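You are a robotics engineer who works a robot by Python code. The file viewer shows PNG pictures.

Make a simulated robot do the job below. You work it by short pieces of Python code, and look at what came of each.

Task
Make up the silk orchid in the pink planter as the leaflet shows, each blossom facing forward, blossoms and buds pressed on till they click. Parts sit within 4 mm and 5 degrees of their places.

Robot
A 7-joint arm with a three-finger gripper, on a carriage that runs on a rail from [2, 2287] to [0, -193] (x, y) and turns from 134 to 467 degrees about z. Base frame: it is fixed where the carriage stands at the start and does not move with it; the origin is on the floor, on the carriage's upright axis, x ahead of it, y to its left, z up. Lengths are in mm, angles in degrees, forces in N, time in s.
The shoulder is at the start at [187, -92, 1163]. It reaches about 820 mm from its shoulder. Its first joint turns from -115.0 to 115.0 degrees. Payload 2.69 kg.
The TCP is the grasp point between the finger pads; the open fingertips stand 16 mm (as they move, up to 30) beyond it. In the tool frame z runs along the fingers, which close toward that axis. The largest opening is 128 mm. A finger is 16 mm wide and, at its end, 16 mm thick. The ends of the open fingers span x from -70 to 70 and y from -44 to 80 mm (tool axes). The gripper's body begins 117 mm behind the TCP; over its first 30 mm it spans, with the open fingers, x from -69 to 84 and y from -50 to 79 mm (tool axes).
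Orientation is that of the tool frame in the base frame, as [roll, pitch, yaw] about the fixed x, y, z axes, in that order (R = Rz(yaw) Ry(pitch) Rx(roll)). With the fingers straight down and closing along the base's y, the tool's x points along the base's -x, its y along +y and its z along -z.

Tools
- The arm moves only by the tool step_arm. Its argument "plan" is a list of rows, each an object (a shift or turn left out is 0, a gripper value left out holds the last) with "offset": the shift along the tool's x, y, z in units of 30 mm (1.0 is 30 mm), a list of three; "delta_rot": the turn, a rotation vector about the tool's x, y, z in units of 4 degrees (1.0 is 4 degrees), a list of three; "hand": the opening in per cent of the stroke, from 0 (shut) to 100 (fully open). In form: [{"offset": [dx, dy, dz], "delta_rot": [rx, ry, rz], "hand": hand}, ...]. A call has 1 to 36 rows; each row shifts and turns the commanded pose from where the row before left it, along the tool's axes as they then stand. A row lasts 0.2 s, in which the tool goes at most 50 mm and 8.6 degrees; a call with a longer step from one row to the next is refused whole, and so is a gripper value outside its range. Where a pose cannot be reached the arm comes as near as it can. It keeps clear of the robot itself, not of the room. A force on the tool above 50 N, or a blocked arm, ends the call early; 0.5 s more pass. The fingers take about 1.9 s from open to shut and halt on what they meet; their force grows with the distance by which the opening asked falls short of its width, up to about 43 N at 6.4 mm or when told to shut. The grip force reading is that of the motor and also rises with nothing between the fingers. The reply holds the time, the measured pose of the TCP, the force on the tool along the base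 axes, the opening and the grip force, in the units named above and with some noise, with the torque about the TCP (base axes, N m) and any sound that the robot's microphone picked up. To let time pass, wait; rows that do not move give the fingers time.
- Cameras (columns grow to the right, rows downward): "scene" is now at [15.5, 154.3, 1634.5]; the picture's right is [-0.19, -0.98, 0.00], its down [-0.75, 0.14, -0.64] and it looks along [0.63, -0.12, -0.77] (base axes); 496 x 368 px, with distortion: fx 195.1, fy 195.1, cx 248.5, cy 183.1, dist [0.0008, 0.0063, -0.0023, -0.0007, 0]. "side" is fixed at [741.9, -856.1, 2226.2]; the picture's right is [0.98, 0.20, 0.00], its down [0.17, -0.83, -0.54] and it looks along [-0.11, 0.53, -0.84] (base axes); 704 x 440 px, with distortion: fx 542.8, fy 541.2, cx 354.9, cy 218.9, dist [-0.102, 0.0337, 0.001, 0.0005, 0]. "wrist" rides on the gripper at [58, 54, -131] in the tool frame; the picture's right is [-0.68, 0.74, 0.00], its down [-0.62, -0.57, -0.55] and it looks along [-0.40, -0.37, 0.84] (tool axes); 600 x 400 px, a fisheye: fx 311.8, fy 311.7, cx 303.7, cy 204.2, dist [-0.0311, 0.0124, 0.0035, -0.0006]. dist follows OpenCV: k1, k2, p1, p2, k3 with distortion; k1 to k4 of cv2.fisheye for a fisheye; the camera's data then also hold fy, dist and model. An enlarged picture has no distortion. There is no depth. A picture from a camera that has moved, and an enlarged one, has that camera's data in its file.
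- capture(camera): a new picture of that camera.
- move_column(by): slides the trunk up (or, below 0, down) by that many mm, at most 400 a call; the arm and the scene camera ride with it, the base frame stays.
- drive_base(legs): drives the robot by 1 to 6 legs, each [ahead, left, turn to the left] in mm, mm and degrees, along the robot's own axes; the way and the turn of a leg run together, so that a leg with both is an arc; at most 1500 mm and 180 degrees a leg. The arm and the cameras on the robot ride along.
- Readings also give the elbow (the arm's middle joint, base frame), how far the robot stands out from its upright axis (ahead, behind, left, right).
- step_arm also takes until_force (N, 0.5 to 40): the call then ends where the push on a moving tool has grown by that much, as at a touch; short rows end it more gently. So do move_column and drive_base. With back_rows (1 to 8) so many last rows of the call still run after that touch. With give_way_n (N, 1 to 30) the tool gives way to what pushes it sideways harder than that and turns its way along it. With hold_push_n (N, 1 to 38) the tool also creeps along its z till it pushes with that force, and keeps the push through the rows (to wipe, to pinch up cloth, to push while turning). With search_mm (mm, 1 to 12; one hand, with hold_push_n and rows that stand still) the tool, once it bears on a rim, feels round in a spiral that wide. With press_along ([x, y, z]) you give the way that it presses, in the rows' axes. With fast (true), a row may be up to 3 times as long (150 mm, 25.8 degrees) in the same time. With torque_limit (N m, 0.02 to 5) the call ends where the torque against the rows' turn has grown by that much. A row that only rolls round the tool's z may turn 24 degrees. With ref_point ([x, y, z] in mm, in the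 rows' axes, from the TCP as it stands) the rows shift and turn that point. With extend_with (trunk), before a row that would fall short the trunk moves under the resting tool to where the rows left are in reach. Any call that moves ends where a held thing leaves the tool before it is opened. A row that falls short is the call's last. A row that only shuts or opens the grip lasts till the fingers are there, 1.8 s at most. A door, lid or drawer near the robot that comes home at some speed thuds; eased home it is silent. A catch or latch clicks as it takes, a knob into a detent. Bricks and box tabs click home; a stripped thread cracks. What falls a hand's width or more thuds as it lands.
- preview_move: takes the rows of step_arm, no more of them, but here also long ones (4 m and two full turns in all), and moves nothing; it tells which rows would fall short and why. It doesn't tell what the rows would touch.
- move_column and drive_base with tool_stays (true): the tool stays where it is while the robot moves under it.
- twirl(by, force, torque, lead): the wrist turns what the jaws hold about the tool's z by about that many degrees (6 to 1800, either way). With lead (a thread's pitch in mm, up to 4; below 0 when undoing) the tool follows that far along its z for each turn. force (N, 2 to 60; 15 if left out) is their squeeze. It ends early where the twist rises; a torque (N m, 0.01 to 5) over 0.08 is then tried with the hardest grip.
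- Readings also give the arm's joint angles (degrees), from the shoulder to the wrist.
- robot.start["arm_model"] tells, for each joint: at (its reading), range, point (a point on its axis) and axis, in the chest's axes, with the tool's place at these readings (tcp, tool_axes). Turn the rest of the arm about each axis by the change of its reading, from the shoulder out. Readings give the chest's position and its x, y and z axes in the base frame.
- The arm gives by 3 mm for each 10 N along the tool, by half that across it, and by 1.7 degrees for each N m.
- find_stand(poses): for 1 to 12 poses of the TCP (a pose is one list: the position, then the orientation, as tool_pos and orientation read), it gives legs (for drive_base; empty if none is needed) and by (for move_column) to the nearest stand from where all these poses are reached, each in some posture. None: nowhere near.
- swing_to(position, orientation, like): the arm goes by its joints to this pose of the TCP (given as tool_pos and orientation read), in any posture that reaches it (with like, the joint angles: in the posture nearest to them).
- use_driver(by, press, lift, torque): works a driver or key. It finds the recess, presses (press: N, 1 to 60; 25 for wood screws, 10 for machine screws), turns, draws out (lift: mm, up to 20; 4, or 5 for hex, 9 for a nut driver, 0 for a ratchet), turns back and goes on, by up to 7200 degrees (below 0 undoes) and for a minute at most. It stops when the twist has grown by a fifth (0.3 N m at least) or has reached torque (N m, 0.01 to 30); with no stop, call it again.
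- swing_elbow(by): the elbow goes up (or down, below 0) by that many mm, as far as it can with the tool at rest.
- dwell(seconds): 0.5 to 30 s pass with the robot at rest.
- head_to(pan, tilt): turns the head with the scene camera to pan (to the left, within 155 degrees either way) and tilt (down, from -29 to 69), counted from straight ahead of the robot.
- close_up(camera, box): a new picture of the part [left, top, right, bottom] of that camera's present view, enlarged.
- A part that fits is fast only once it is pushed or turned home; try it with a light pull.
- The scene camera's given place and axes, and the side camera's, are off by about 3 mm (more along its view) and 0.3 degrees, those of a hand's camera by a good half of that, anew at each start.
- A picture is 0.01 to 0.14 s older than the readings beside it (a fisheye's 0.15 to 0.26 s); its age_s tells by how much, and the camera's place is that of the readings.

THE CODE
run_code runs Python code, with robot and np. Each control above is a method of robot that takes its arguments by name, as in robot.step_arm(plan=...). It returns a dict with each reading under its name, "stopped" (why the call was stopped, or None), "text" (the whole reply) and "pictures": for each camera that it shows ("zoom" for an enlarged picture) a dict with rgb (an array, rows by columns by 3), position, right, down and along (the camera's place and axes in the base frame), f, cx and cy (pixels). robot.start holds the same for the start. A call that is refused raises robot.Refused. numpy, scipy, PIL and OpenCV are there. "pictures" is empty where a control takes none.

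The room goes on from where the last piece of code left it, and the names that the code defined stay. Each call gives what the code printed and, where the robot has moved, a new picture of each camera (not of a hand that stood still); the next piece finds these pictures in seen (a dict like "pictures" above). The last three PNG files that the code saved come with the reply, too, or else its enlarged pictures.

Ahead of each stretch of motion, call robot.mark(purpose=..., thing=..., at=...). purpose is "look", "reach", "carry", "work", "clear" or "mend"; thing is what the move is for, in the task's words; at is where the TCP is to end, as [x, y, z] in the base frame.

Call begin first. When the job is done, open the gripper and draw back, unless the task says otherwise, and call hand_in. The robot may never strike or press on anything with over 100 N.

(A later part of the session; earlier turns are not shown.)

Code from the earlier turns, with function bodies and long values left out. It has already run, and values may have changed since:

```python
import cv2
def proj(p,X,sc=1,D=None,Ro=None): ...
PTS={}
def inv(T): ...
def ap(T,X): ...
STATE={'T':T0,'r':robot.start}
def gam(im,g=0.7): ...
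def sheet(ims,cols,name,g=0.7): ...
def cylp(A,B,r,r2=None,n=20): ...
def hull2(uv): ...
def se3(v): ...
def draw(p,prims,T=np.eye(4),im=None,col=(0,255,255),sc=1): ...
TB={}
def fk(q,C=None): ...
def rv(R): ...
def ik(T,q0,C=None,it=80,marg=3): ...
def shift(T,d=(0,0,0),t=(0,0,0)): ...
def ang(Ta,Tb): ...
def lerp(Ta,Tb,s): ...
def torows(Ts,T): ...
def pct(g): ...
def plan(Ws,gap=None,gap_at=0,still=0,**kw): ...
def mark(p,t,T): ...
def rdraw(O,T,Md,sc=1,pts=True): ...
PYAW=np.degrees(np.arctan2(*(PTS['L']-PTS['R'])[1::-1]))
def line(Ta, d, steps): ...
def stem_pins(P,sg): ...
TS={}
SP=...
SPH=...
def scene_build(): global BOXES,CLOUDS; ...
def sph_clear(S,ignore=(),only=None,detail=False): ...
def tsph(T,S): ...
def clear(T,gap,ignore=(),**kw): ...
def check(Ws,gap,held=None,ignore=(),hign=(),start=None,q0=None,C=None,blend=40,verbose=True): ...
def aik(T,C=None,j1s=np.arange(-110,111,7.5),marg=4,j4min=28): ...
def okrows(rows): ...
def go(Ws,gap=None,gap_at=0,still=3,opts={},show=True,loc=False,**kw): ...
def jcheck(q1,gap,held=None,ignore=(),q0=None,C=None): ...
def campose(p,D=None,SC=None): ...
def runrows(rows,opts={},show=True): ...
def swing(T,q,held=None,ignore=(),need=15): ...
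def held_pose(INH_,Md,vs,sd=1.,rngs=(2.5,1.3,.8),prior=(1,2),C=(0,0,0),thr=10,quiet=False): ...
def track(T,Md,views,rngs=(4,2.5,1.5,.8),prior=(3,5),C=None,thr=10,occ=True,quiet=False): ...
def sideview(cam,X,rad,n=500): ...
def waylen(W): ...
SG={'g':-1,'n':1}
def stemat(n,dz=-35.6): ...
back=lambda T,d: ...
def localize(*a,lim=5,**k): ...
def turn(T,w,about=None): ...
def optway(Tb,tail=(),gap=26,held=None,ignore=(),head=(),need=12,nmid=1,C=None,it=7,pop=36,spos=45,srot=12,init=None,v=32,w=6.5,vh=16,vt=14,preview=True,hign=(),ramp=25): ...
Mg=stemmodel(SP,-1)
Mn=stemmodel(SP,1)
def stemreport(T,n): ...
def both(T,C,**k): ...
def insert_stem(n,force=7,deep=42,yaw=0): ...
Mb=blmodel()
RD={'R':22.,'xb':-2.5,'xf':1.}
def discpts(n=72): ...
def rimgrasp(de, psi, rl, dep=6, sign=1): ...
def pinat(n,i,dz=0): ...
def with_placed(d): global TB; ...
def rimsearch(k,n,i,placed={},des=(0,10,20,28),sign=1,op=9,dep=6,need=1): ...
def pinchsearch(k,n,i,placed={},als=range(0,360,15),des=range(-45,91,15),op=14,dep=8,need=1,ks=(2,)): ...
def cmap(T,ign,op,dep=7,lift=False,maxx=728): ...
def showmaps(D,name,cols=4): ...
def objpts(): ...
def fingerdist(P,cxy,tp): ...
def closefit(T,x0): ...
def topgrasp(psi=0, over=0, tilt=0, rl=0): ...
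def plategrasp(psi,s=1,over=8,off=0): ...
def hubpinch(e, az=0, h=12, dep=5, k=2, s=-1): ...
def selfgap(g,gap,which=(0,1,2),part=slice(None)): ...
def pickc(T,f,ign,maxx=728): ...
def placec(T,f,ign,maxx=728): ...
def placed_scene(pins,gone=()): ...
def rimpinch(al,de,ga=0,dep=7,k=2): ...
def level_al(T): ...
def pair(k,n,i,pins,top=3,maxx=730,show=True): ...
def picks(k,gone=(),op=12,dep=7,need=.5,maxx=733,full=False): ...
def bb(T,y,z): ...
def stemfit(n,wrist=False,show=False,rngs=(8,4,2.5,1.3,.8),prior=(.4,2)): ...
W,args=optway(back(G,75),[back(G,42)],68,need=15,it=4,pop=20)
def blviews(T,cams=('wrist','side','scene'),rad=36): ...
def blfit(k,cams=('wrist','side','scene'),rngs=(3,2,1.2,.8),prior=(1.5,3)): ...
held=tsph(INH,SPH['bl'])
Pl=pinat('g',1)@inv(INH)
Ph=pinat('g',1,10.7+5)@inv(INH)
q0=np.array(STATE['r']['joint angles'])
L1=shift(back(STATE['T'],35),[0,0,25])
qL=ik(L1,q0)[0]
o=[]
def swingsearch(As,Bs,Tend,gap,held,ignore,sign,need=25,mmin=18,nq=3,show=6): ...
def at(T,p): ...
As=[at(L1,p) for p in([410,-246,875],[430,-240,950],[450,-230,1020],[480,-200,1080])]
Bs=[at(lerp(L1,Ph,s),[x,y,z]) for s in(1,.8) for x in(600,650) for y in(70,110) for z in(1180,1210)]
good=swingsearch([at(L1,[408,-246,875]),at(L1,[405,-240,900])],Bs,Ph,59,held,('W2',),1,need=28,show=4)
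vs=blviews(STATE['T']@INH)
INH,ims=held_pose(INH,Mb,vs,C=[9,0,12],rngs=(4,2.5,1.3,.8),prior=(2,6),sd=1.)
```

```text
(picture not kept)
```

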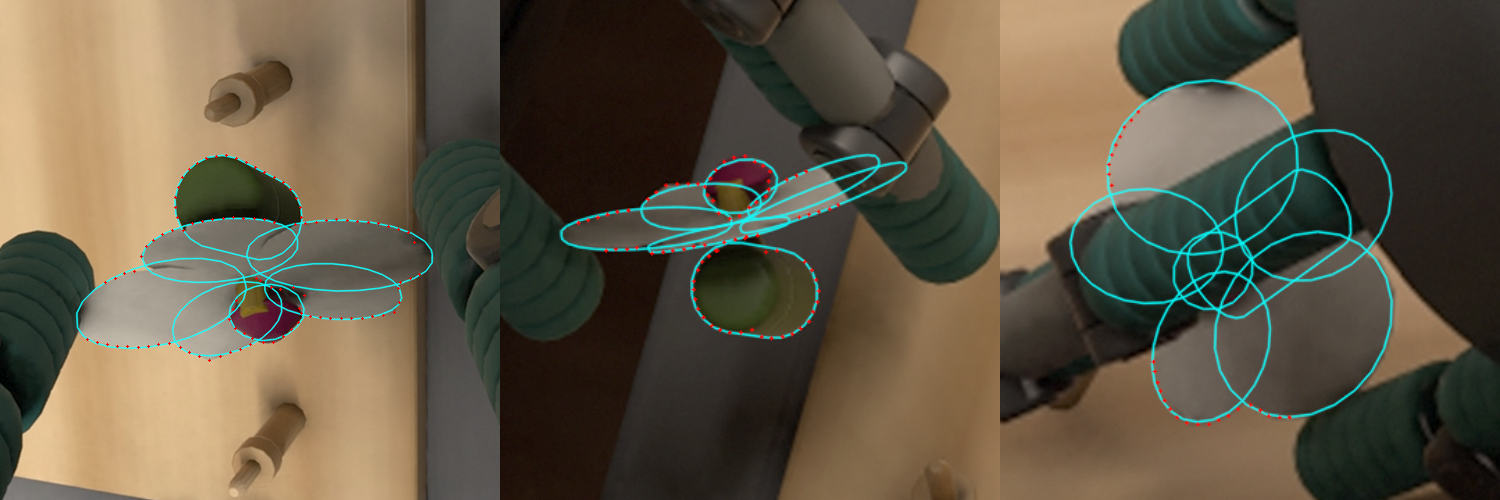

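```python
A_,B_,q=good[0];held=tsph(INH,SPH['bl']);del TB['W2'];scene_build()
swing(B_,q,held,need=25)
Ph=pinat('g',1,16.5)@inv(INH);fwd=np.array([np.cos(np.radians(PYAW+90)),np.sin(np.radians(PYAW+90)),0])
Pf=shift(Ph,fwd*32+[0,0,14])
W,args=optway(Pf,[Ph],59,held,need=18,it=4,pop=20,init=[shift(lerp(STATE['T'],Pf,.5),[10,45,0])],spos=20,srot=5);print(waylen(W))
check(W,59,held,blend=args['blend'])
```

```text
swing {'hand': (39.6, 'stem_n', 0.96), 'arm': (119.7, 'stem_n', 0.54), 'held': (37.7, 'peg01', 0.04)}
Traceback (most recent call last):
  File "code166", line 2, in <module>
    swing(B_,q,held,need=25)
    ~~~~~^^^^^^^^^^^^^^^^^^^
  File "code73", line 66, in swing
    return body(robot.swing_to,position=pl(rep(T))[:3],orientation=pl(rep(T))[3:],like=[float(v) for v in q])
  File "code74", line 4, in body
    tiny();r=upd(fn(**kw));settle_pose();setpose(reported());print('   chest',r['chest position'],'base',r['robot x, y, heading'],r['stopped'] or '');return r
                 ~~^^^^^^
Refused: it found no way there; nothing moved
at 251 s; pictures: scene, wrist, side, z.png
```

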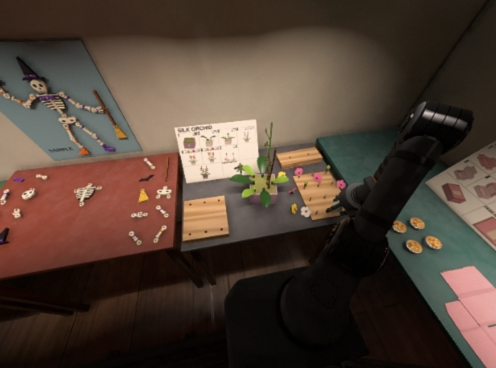

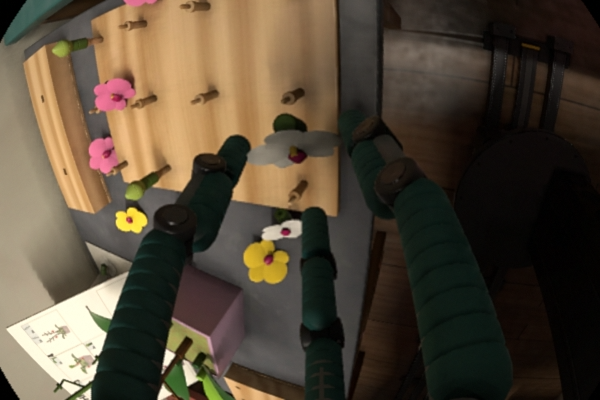

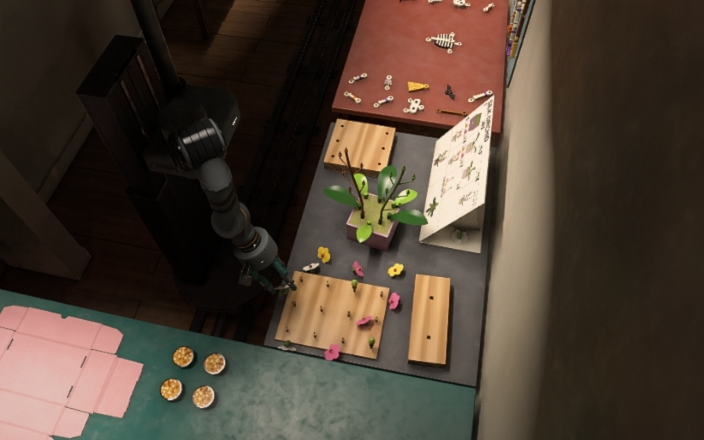

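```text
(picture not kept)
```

```python
def bulge(q0,q1):
    P=np.array([fk(q0+(q1-q0)*s)[0][:3,3] for s in np.linspace(0,1,21)]);d=P[-1]-P[0];t=np.clip((P-P[0])@d/(d@d),0,1)
    return round(np.linalg.norm(P-P[0]-np.outer(t,d),axis=1).max()),round(min(P[0,2],P[-1,2])-P[:,2].min())
q0=np.array(STATE['r']['joint angles']);print(bulge(q0,q))
for s in (.2,.3,.4,.5,.6,.7):
    qm=q0+(q-q0)*s;T=fk(qm)[0];print(s,qm.round(),T[:3,3].round(),T[:3,2].round(2),bulge(q0,qm),clear(T,59)[:2])
# rows along the joints' own way, straight through the wrist's straight pose
Wj=[fk(q0+(q-q0)*s)[0] for s in np.linspace(0,1,25)[1:]];D0=STATE['T']@inv(fk(q0)[0]);Wj=[shift(T,STATE['T'][:3,3]-fk(q0)[0][:3,3]) for T in Wj]
print(okrows(plan(Wj,v=30,w=6,blend=30)))
```

```text
(145, 0)
0.2 [  40.   -4.   33.  126.  -45.    6. -128.] [ 482. -269.  907.] [ 0.21 -0.22 -0.95] (6, 0) (np.float64(74.31953794485818), 'peg01')
0.3 [  32.   -2.   32.  119.  -47.   19. -130.] [ 520. -266.  937.] [ 0.16 -0.31 -0.94] (14, 0) (np.float64(94.51657519954125), 'peg11')
0.4 [  25.   -1.   30.  111.  -49.   32. -131.] [ 557. -251.  975.] [ 0.13 -0.4  -0.91] (25, 0) (np.float64(108.30316564371783), 'U1')
0.5 [  17.    1.   29.  103.  -52.   46. -132.] [ 587. -224. 1017.] [ 0.11 -0.46 -0.88] (39, 0) (np.float64(107.7080737880333), 'stem_n')
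0.6 [  10.    3.   27.   95.  -54.   59. -133.] [ 610. -184. 1061.] [ 0.1  -0.51 -0.86] (56, 0) (np.float64(71.4854998000269), 'stem_n')
0.7 [   2.    5.   26.   88.  -56.   72. -135.] [ 624. -133. 1103.] [ 0.09 -0.53 -0.84] (75, 0) (np.float64(58.994400027232174), 'stem_n')
(True, 'every row is in reach')
at 251 s; pictures: scene, wrist, side
```

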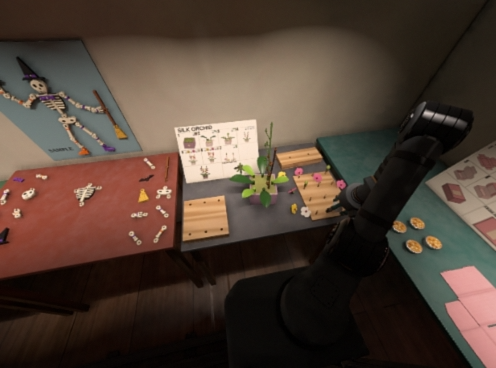

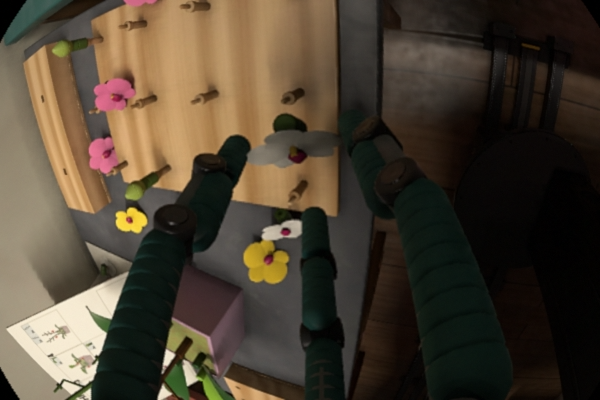

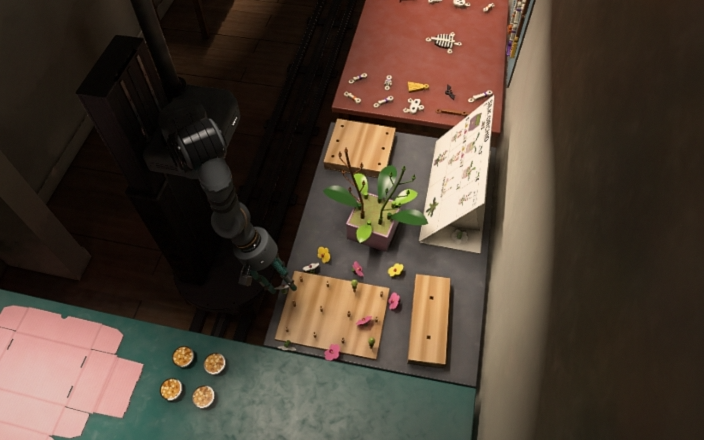

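```python
Ph=pinat('g',1,16.5)@inv(INH);fwd=np.array([np.cos(np.radians(PYAW+90)),np.sin(np.radians(PYAW+90)),0]);Pf=shift(Ph,fwd*32+[0,0,14])
Wa=[Wj[i] for i in (2,5,8,11,14,17,20)]
B2=at(lerp(Wa[-1],Pf,.3),[635,70,1215]);B3=at(lerp(Wa[-1],Pf,.7),[685,115,1100])
W=Wa+[B2,B3,Pf,Ph];args=dict(v=[32]*9+[26,12],w=6,blend=[40]*6+[60,70,60,14])
check(W,59,held,blend=args['blend']);print(okrows(plan(W,**args)),waylen(W))
```

```text
leg 0 {'held': (38.4, 'peg01', 0.12)}
  leg 1 {}
  leg 2 {}
  leg 3 {}
  leg 4 {}
  leg 5 {}
  leg 6 {}
  leg 7 {'hand': (37.8, 'stem_g', 7.39)}
  leg 8 {}
  leg 9 {'hand': (28.4, 'stem_g', 9.95), 'held': (31.1, 'stem_g', 9.95)}
  leg 10 {'hand': (4.5, 'stem_g', 11.0), 'held': (5.9, 'stem_g', 11.0)}
  ik err 0.2 q [  -6.   -7.   56.   58.  -57.   89. -109.]
(True, 'every row is in reach') (853, 56)
at 251 s; pictures: scene, wrist, side
```

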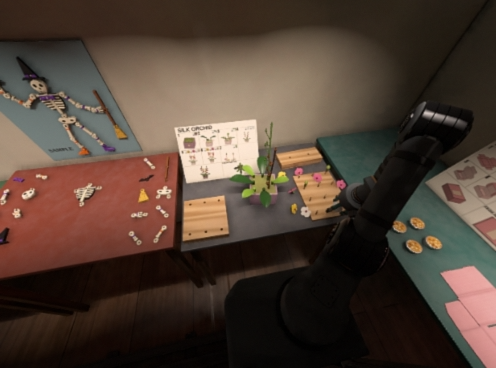

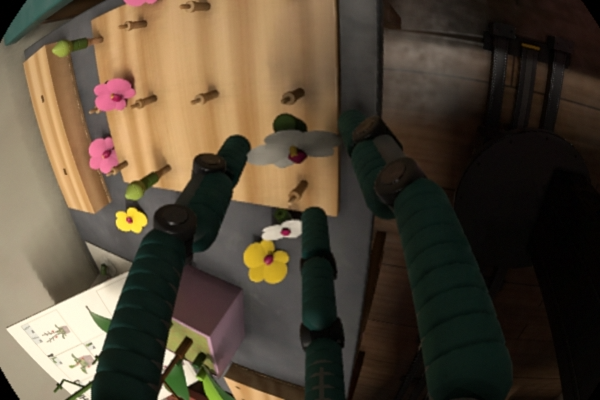

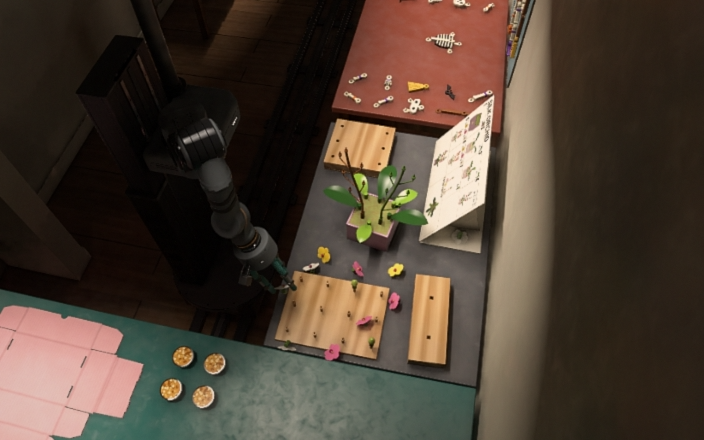

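```python
W[-1]=shift(Ph,fwd*8+[0,0,2]);go(W,loc=True,**args)
def pinviews(n,i,Tb_,rad=42):
    c=(ap(Tb_,[4,0,8])+pinat(n,i,0)[:3,3])/2;vs=[sideview(cam,c,rad,600 if cam=='wrist' else 400) for cam in('wrist','side','scene')];return [v for v in vs if v is not None]
vs=pinviews('g',1,STATE['T']@INH);ims=[]
for v in vs:
    im=draw(v,Mb['con'],STATE['T']@INH,im=gam(v['rgb']));im=draw(v,Mg['con'],TS['g'],im=im,col=(255,255,0));ims.append(cv2.resize(im,(600,600)))
sheet(ims+[cv2.resize(gam(v['rgb']),(600,600)) for v in vs],3,'a.png')
```

```text
t 258.0 pos [699.3, 56.2, 990.1] F [0.27, 0.14, 0.05] M [0.0, 0.0, -0.02] gap 58.8 gf 42.5 q [-3, -12, 58, 53, -58, 93, -111] 
   seen: shift [-1.06  0.39 -0.78] [ 0.03  0.25 -0.2 ] sd [0.21 0.47 0.17] n 234 / 235 br:11 lr:78 lr4:24 sr:104 sr1:17
   pose [697.92  56.38 989.22] err [-0.62  0.31 -0.64] [ 0.03  0.27 -0.29]
at 258 s; pictures: scene, wrist, side, z.png, a.png
```

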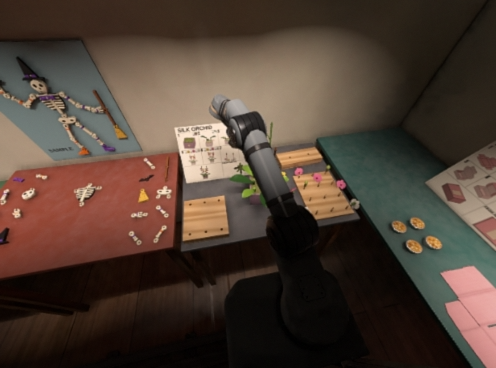

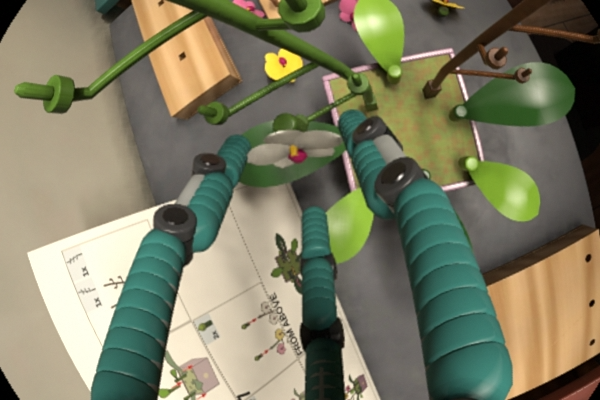

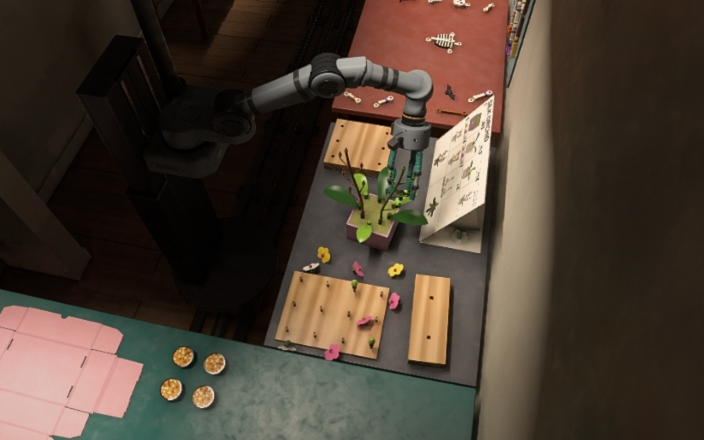

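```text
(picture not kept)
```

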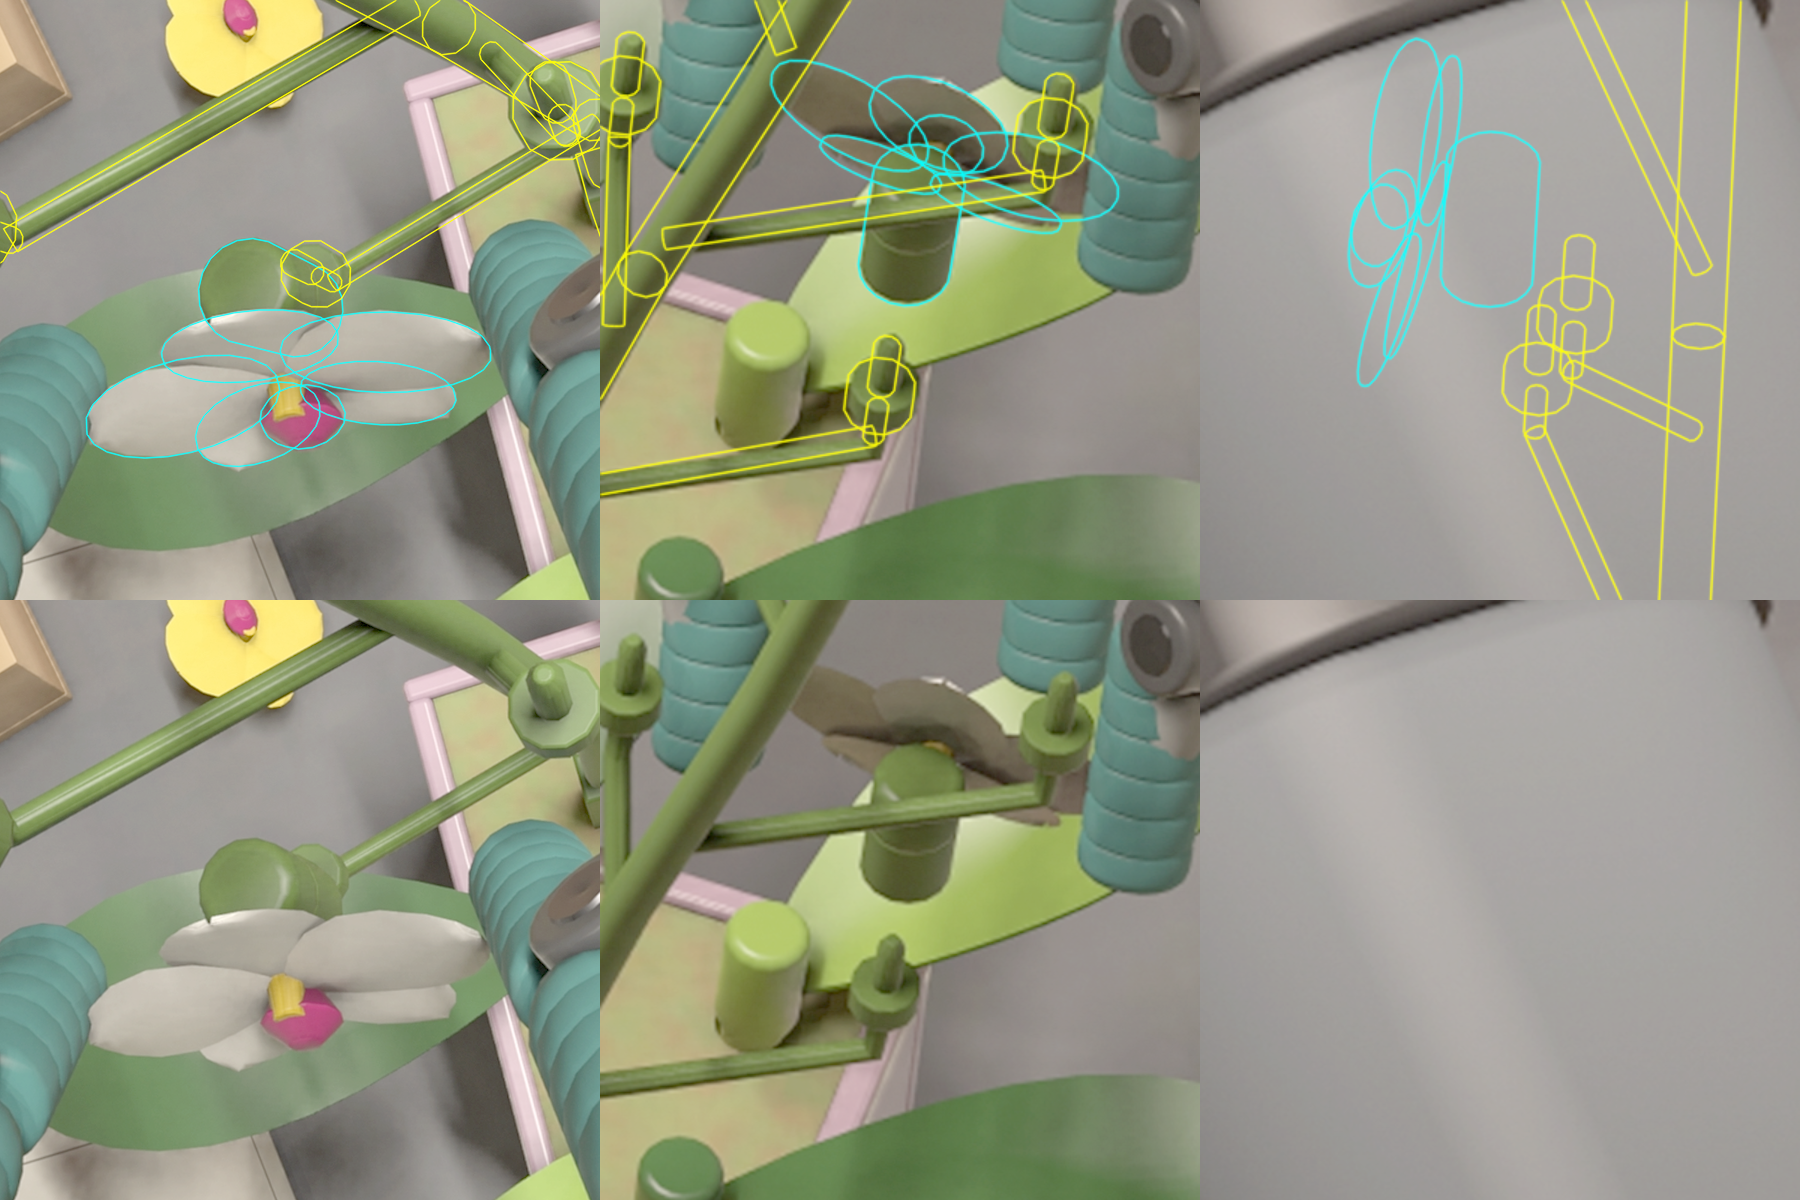

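```python
def hulls(v,M,T,grow=0): 
    Ro=campose(v);out=[]
    for g in M['con']:
        X=ap(T,g)
        if ((X-Ro[1])@Ro[0][:,2]).min()>15: out.append(hull2(proj(v,X,Ro=Ro)))
    return out
def front_occ(v,X,items):
    # outlines of those parts that lie nearer to the camera than X
    o=campose(v)[1];d=np.linalg.norm(X-o);out=[]
    for M,T in items:
        for g in M['con']:
            P=ap(T,g)
            if np.linalg.norm(P.mean(0)-o)<d-3 and ((P-o)@campose(v)[0][:,2]).min()>15: out.append(hull2(proj(v,P)))
    return out
ON={}
def others(skip=None): return [(Mg,TS['g']),(Mn,TS['n'])]+[((Mb if i<6 else MBUD),TS[n]@R) for (n,i),R in ON.items() if (n,i)!=skip]
def pinmodel(n,i):
    c=stem_pins(SP,SG[n])[i];return {'cur':[],'con':[cylp(c-[0,0,SP['hc']],c,SP['rc']-.15,n=16),np.r_[cylp(c,c+[0,0,SP['lp']-2.2],SP['rp'],n=12),cylp(c+[0,0,SP['lp']-.3],c+[0,0,SP['lp']-.2],.6,n=8)]],'c':c}
def measure(n,i,Md=None,name='a.png',cams=('wrist','side','scene'),C=(6,0,12),rngs=(3,1.8,1.1,.7),whole=True):
    global INH
    Md=Md or Mb;M=Mg if n=='g' else Mn;Tb_=STATE['T']@INH;pc=pinat(n,i)[:3,3]
    if whole:
        vs=[v for v in [sideview('wrist',pc+[0,0,10],90,800),sideview('wrist',ap(TS[n],[5,SG[n]*20,150]),170,800)]+[sideview(c,ap(TS[n],[5,SG[n]*25,190]),165,900) for c in cams if c!='wrist'] if v is not None]
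        for v in vs: v['occ']=hulls(v,Md,Tb_)+[h for (a,b),R in ON.items() for h in hulls(v,Mb if b<6 else MBUD,TS[a]@R)]
        T,Os=track(TS[n],M,vs,prior=(.5,.6),C=[0,0,18],quiet=True,rngs=(3,1.8,1.1,.7));print('   stem at pin moved',(ap(T,stem_pins(SP,SG[n])[i])-ap(TS[n],stem_pins(SP,SG[n])[i])).round(2));TS[n]=T
    vs=[v for v in pinviews(n,i,Tb_) if v['cam'] in cams]
    for v in vs: v['occ']=front_occ(v,ap(Tb_,C),others())
    INH,ims=held_pose(INH,Md,vs,C=C,rngs=rngs,prior=(1,2),sd=.05);Tb_=STATE['T']@INH
    for v in vs: v['occ']=hulls(v,Md,Tb_)+front_occ(v,pc+[0,0,12],others())
    Pm=pinmodel(n,i);Tp,Os=track(TS[n],Pm,vs,prior=(.4,.01),C=Pm['c'],quiet=True,rngs=(1.5,1,.6));dp_=Tp[:3,3]-TS[n][:3,3];print('   pin alone',dp_.round(2),[sum(len(c) for c in O['con']) for O in Os])
    Pin=shift(pinat(n,i),dp_);Rel=inv(Pin)@Tb_;print('   hub - pin',Rel[:3,3].round(2),'rot',np.degrees(rv(Rel[:3,:3])).round(1))
    if name: sheet([cv2.resize(m,(500,500)) for m in ims]+[cv2.resize(rdraw(O,Tp,Pm),(500,500)) for O in Os],len(ims),name)
    return Pin
Pin=measure('g',1)
```

```text
stem at pin moved [ 0.5  -0.13  0.55]
   held: in hand [-0.04  0.06  0.12  0.19 -0.07  0.03] hand [-0.   -0.01 -0.01  0.   -0.   -0.  ] sd [0.05 0.08 0.21 0.41 0.16 0.18 0.05 0.05 0.05] med 0.76 191
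   pin alone [0.06 0.29 0.12] [7, 23, 0]
   hub - pin [ 7.88  1.55 17.35] rot [ 0.5 -0.1 -0.3]
at 258 s; pictures: a.png
```

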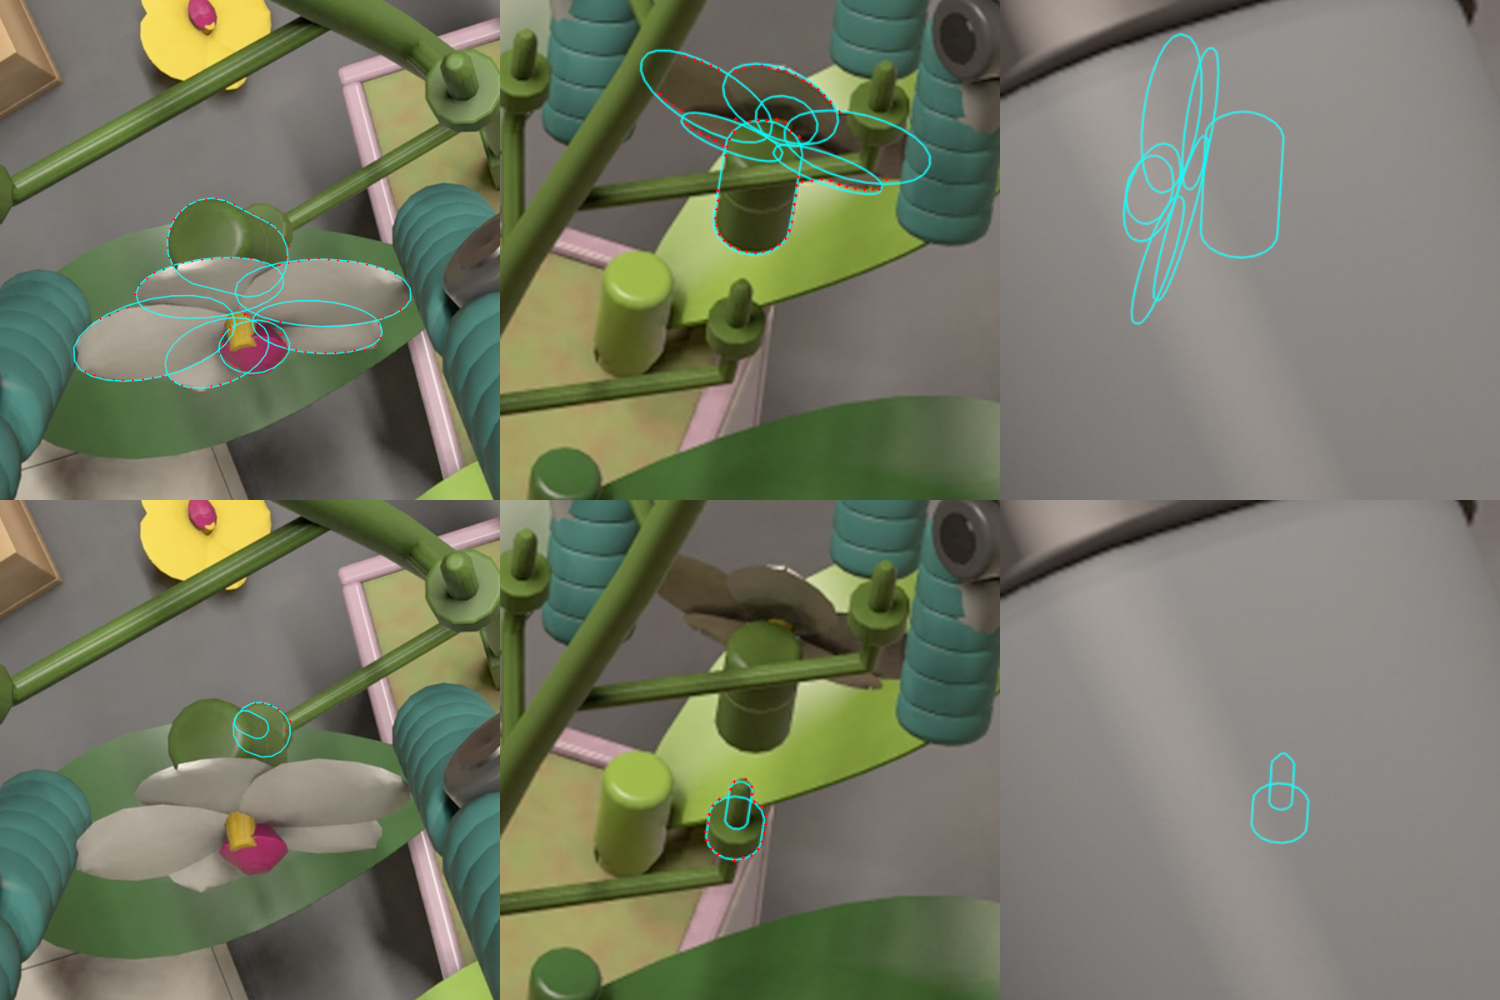

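```python
tgt=lambda dz:Pin@se3([0,0,dz,0,0,0])@inv(INH)
go([tgt(16),tgt(14)],v=5,blend=2,opts={'until_force':3})
Pin=measure('g',1)
```

```text
t 259.6 pos [700.0, 48.5, 987.2] F [0.14, 0.01, -0.3] M [-0.01, 0.04, 0.0] gap 58.8 gf 42.7 q [-1, -13, 56, 56, -57, 90, -109] 
   pose [698.27  48.2  986.34] err [ 0.58 -0.25  0.52] [ 0.01 -0.04  0.04]
   stem at pin moved [ 0.41 -0.34 -0.47]
   held: in hand [-0.05  0.02 -0.12 -0.01  0.05  0.03] hand [-0.    0.02  0.    0.   -0.    0.  ] sd [0.05 0.09 0.22 0.42 0.17 0.18 0.05 0.05 0.05] med 0.86 187
   pin alone [-0.21  0.46  0.24] [2, 16, 0]
   hub - pin [-0.05 -0.45 14.75] rot [0.  0.1 0.1]
at 260 s; pictures: scene, wrist, side, z.png, a.png
```

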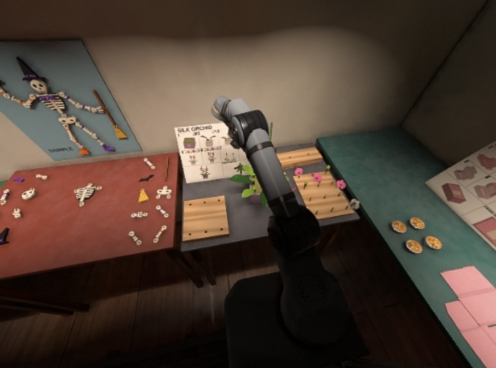

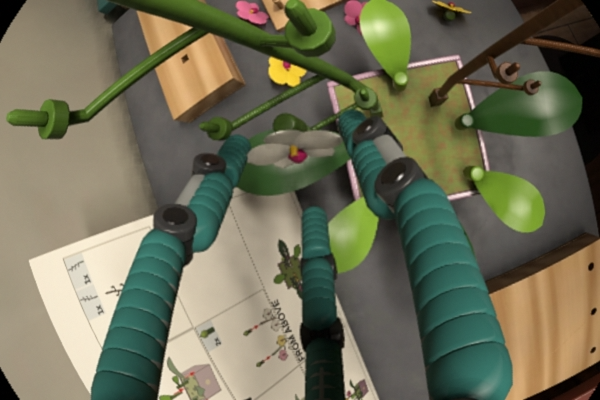

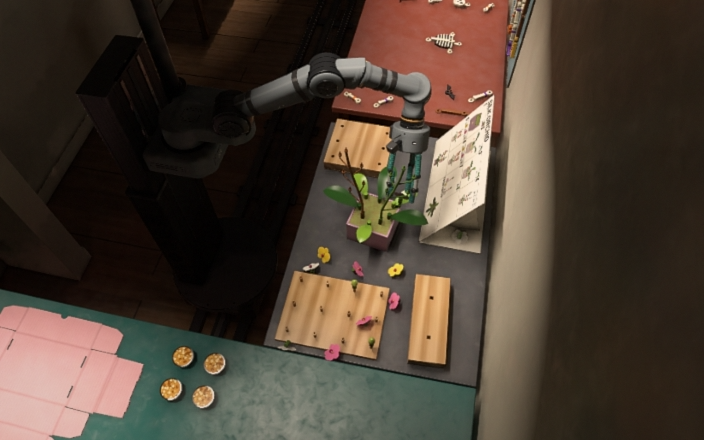

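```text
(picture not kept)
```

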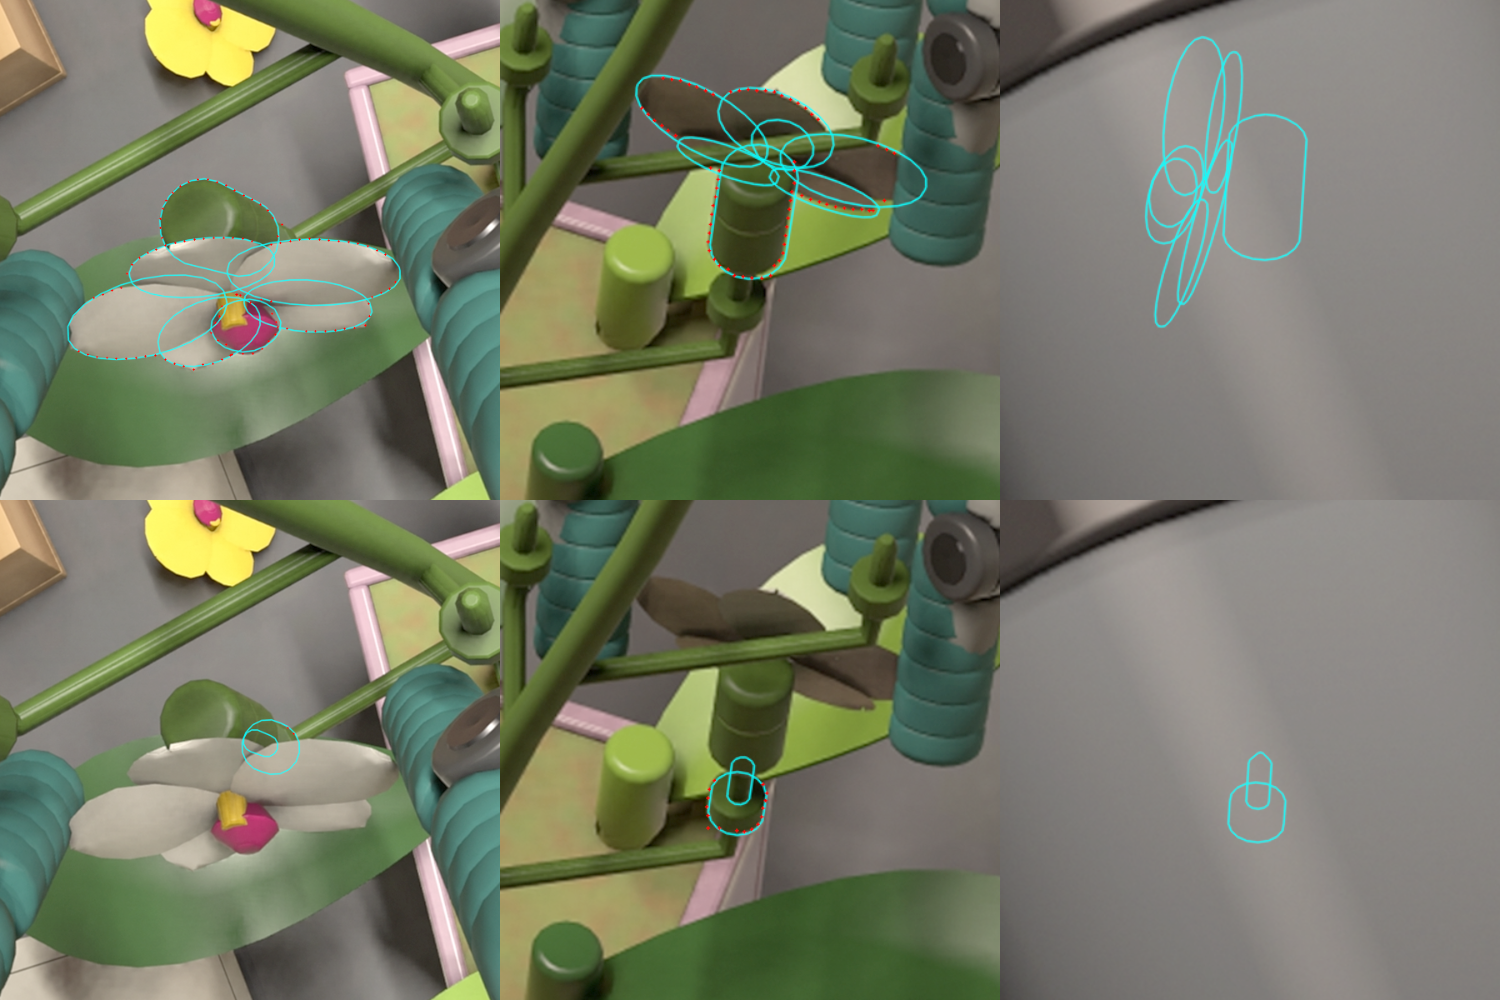

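```python
Pin=shift(Pin,[.1,-.25,0])
def extra(r): return [l for l in r['text'].split('\n') if not any(l.startswith(k) for k in('time_s','tool_pos','orientation','force','ft_torque','finger_gap','gripper_force','joint','elbow','trunk','robot x','stands','chest','head pan'))]
def relpin(): Rel=inv(Pin)@STATE['T']@INH;print('   hub - pin',Rel[:3,3].round(2),'rot',np.degrees(rv(Rel[:3,:3])).round(1))
mark('work','white blossom',tgt(0))
r=runrows(torows([tgt(z) for z in np.arange(13.5,-3,-1.)],STATE['T']),{'until_force':4});print(extra(r));relpin()
vs=pinviews('g',1,STATE['T']@INH);sheet([cv2.resize(gam(v['rgb']),(600,600)) for v in vs[:2]],2,'a.png')
```

```text
t 263.6 pos [699.8, 48.3, 971.3] F [-0.5, 1.0, 1.7] M [-0.02, 0.02, 0.01] gap 58.8 gf 42.9 q [-1, -13, 58, 57, -56, 88, -107] {'heard': 'snap'}
STOPPED stopped in row 17: the force on the tool changed by as much as was ask
['heard: snap', "stopped in row 17: the force on the tool changed by as much as was asked; the commanded pose now lies on the row's line, as far along as the tool got"]
   hub - pin [ 0.26 -1.73  0.18] rot [-0.1  0.2  0.3]
at 264 s; pictures: scene, wrist, side, z.png, a.png
```

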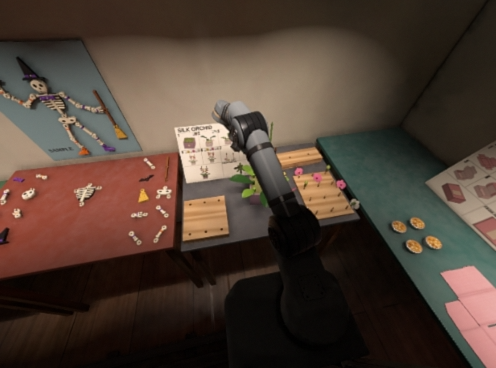

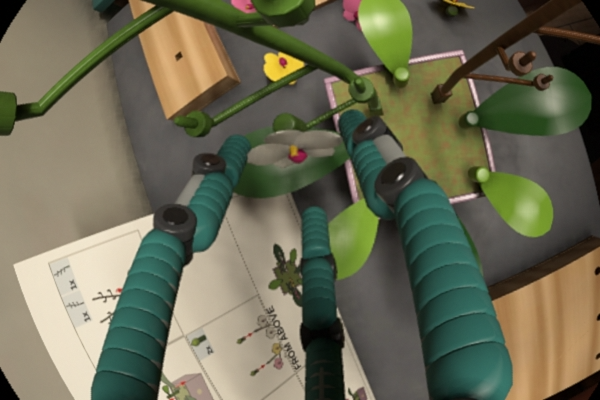

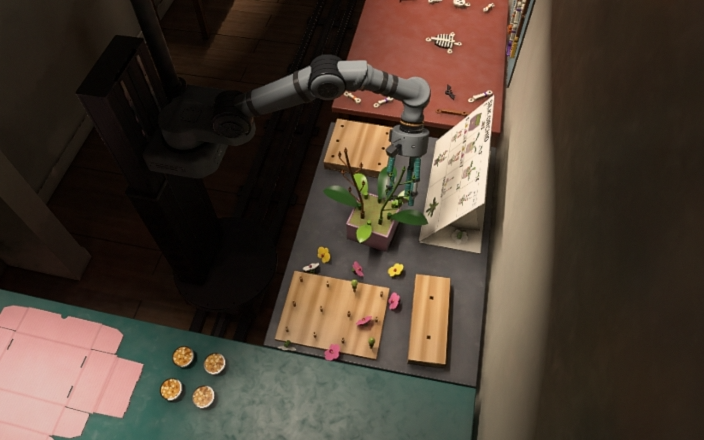

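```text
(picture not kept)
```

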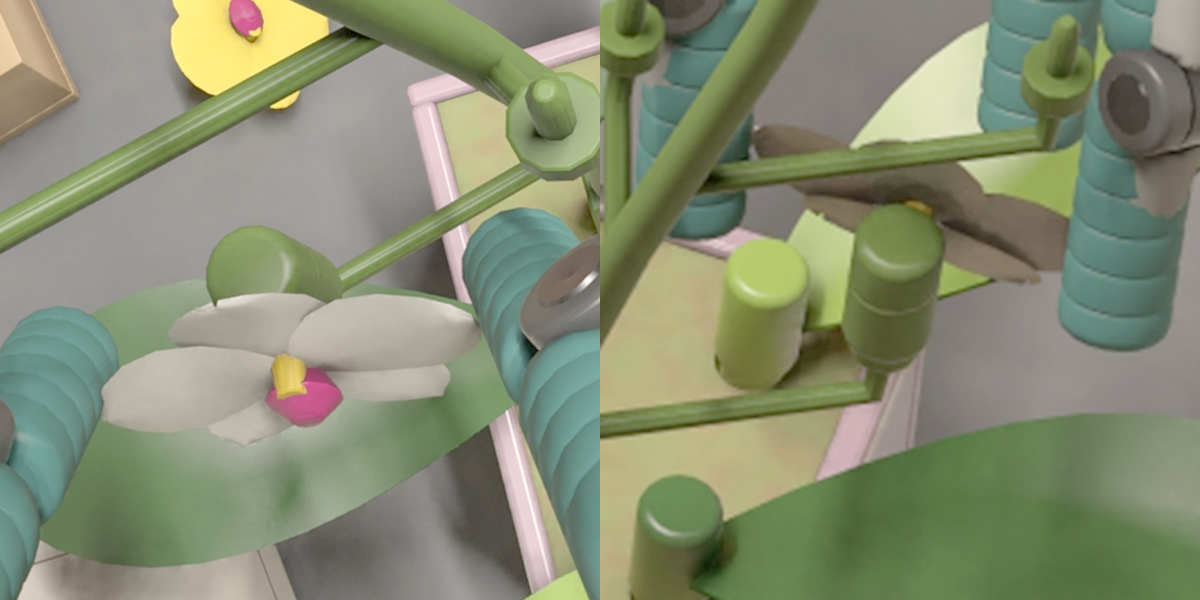

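```python
def wristgray(X,rad): return sideview('wrist',X,rad,500)
def stem_in_hand(n,i):
    pc=pinat(n,i)[:3,3];M=Mg if n=='g' else Mn;Tb_=STATE['T']@INH;Md=Mb if i<6 else MBUD
    vs=[v for v in [sideview('wrist',pc+[0,0,10],90,800),sideview('wrist',ap(TS[n],[5,SG[n]*20,150]),170,800)]+[sideview(c,ap(TS[n],[5,SG[n]*25,190]),165,900) for c in('side','scene')] if v is not None]
    for v in vs: v['occ']=hulls(v,Md,Tb_)+[h for (a,b),R in ON.items() for h in hulls(v,Mb if b<6 else MBUD,TS[a]@R)]
    T,Os=track(TS[n],M,vs,prior=(2,1),C=[0,0,18],quiet=True,rngs=(4,2.5,1.3,.7));TS[n]=T
    vs=pinviews(n,i,Tb_)
    for v in vs: v['occ']=front_occ(v,ap(Tb_,[6,0,12]),others())
    Tb2,Os=track(Tb_,Md,vs,prior=(1.5,1.5),C=[6,0,12],quiet=True,rngs=(3,1.8,1.1,.7));Rel=inv(pinat(n,i))@Tb2
    print('   hub - collar',Rel[:3,3].round(2),'rot',np.degrees(rv(Rel[:3,:3])).round(1),end=' ');stemreport(T,n);return Tb2,[cv2.resize(gam(v['rgb']),(450,450)) for v in vs]
localize();Tb0,im0=stem_in_hand('g',1);Tseat=STATE['T'].copy()
r=runrows(torows(line(Tseat,[0,0,1],np.arange(.5,3.1,.5)),Tseat)+[{'offset':[0,0,0]}]*3,{'until_force':3.5});print(extra(r))
Tb1,im1=stem_in_hand('g',1);sheet(im0[:2]+im1[:2],4,'a.png')
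```

```text
seen: shift [-2.13  0.15 -0.52] [ 0.01  0.11 -0.01] sd [0.25 0.49 0.28] n 186 / 192 br:2 lr:62 lr4:22 sr:100
   hub - collar [1.24 0.67 0.54] rot [-0.2  0.   0.3] g foot-hole [ -0.83  -0.08 -36.69] rot err [-0.37  1.28 -3.18]
t 265.6 pos [698.8, 47.9, 972.9] F [-0.58, -0.1, -1.24] M [0.04, -0.02, 0.02] gap 58.8 gf 43.1 q [-1, -13, 58, 57, -56, 88, -107] 
['mean force: [-0.58, -0.1, -1.24]']
   hub - collar [-1.68 -0.34  5.81] rot [-0.1 -0.1  0.2] g foot-hole [ -1.22   3.04 -39.64] rot err [-0.42  1.32 -3.59]
at 266 s; pictures: scene, wrist, side, z.png, a.png
```

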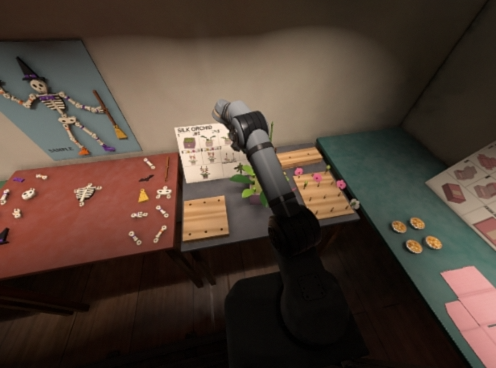

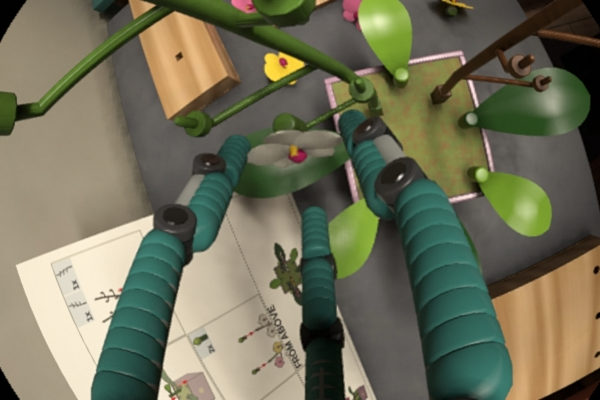

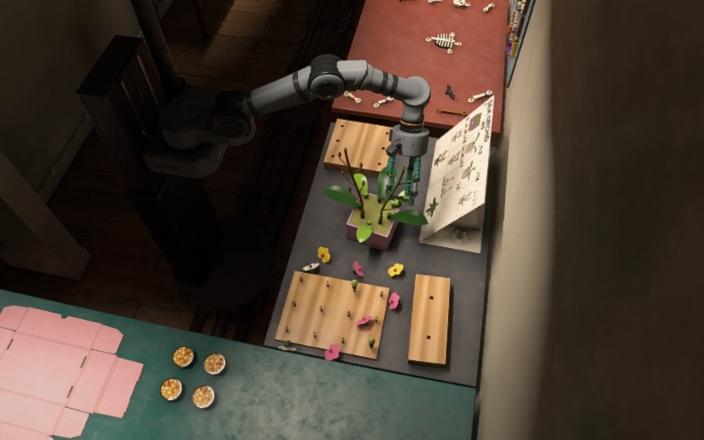

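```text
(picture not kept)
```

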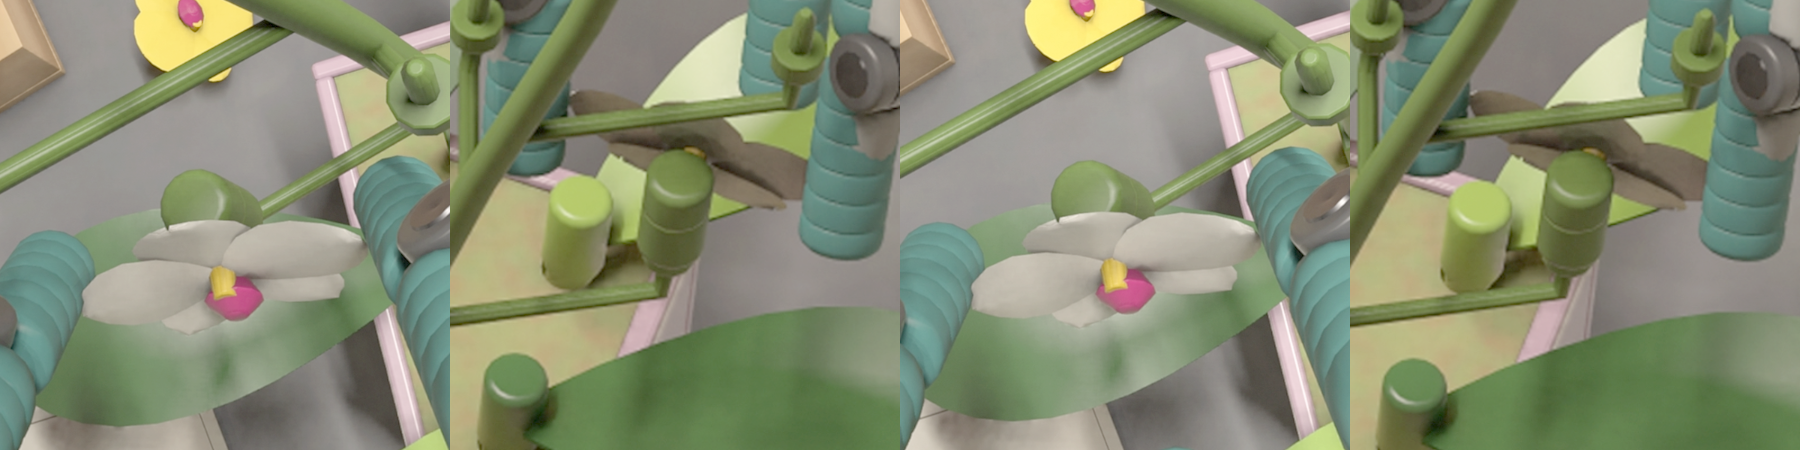

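```python
r=runrows(torows(line(STATE['T'],[0,0,-1],np.arange(.7,4.3,.7)),STATE['T']),{'until_force':3});print(extra(r))
mark('clear','white blossom',shift(STATE['T'],fwd*40+[0,0,30]))
runrows([{'hand':pct(66)}]+[{'offset':[0,0,0]}]*3);localize()
TS['g']=turn(stemat('g',-36),[-.2,1.15,-2],PTS['SL']-[0,0,18])
Tb0,im0=stem_in_hand('g',1);Tb0,im0=stem_in_hand('g',1);sheet(im0,3,'a.png')
```

```text
t 267.0 pos [699.9, 48.6, 971.9] F [0.0, -0.3, 2.1] M [-0.14, 0.0, 0.02] gap 58.8 gf 43.2 q [-1, -13, 58, 57, -56, 88, -107] 
[]
t 268.2 pos [699.2, 47.5, 969.6] F [0.12, -0.34, 0.29] M [0.0, 0.0, 0.01] gap 66.5 gf 0.0 q [-1, -13, 58, 58, -56, 87, -106] 
   seen: shift [-0.86  0.2  -0.17] [0.31 0.02 0.02] sd [0.25 0.47 0.27] n 183 / 187 br:4 lr:61 lr4:20 sr:98
   hub - collar [1.24 0.45 0.84] rot [-0.2  0.1  0.5] g foot-hole [ -0.94  -0.08 -36.75] rot err [-0.48  1.21 -2.76]
   hub - collar [0.92 0.41 1.4 ] rot [-0.2 -0.   0.5] g foot-hole [ -0.98   0.23 -37.29] rot err [-0.56  1.22 -2.95]
at 268 s; pictures: scene, wrist, side, z.png, a.png
```

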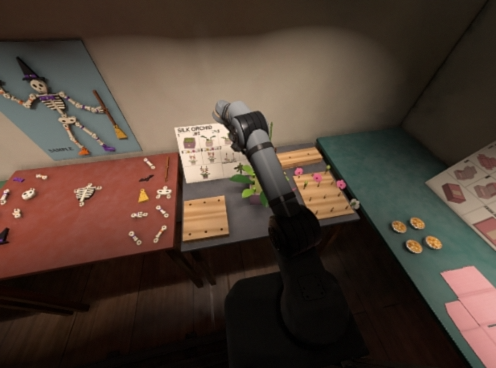

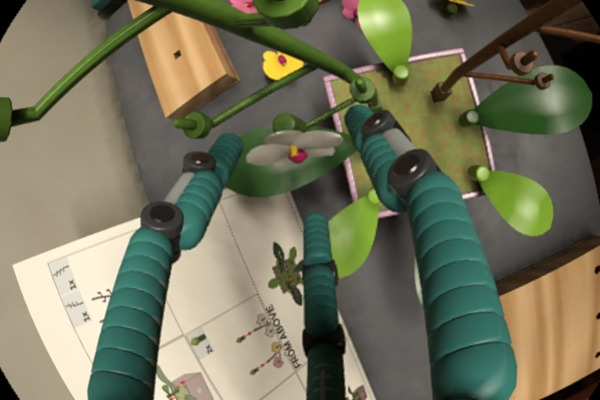

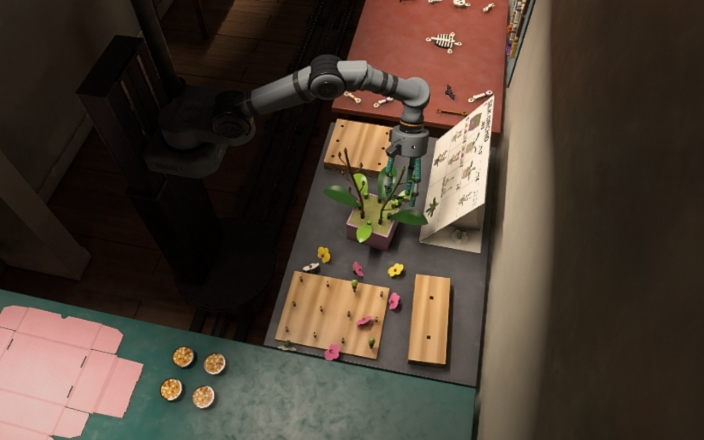

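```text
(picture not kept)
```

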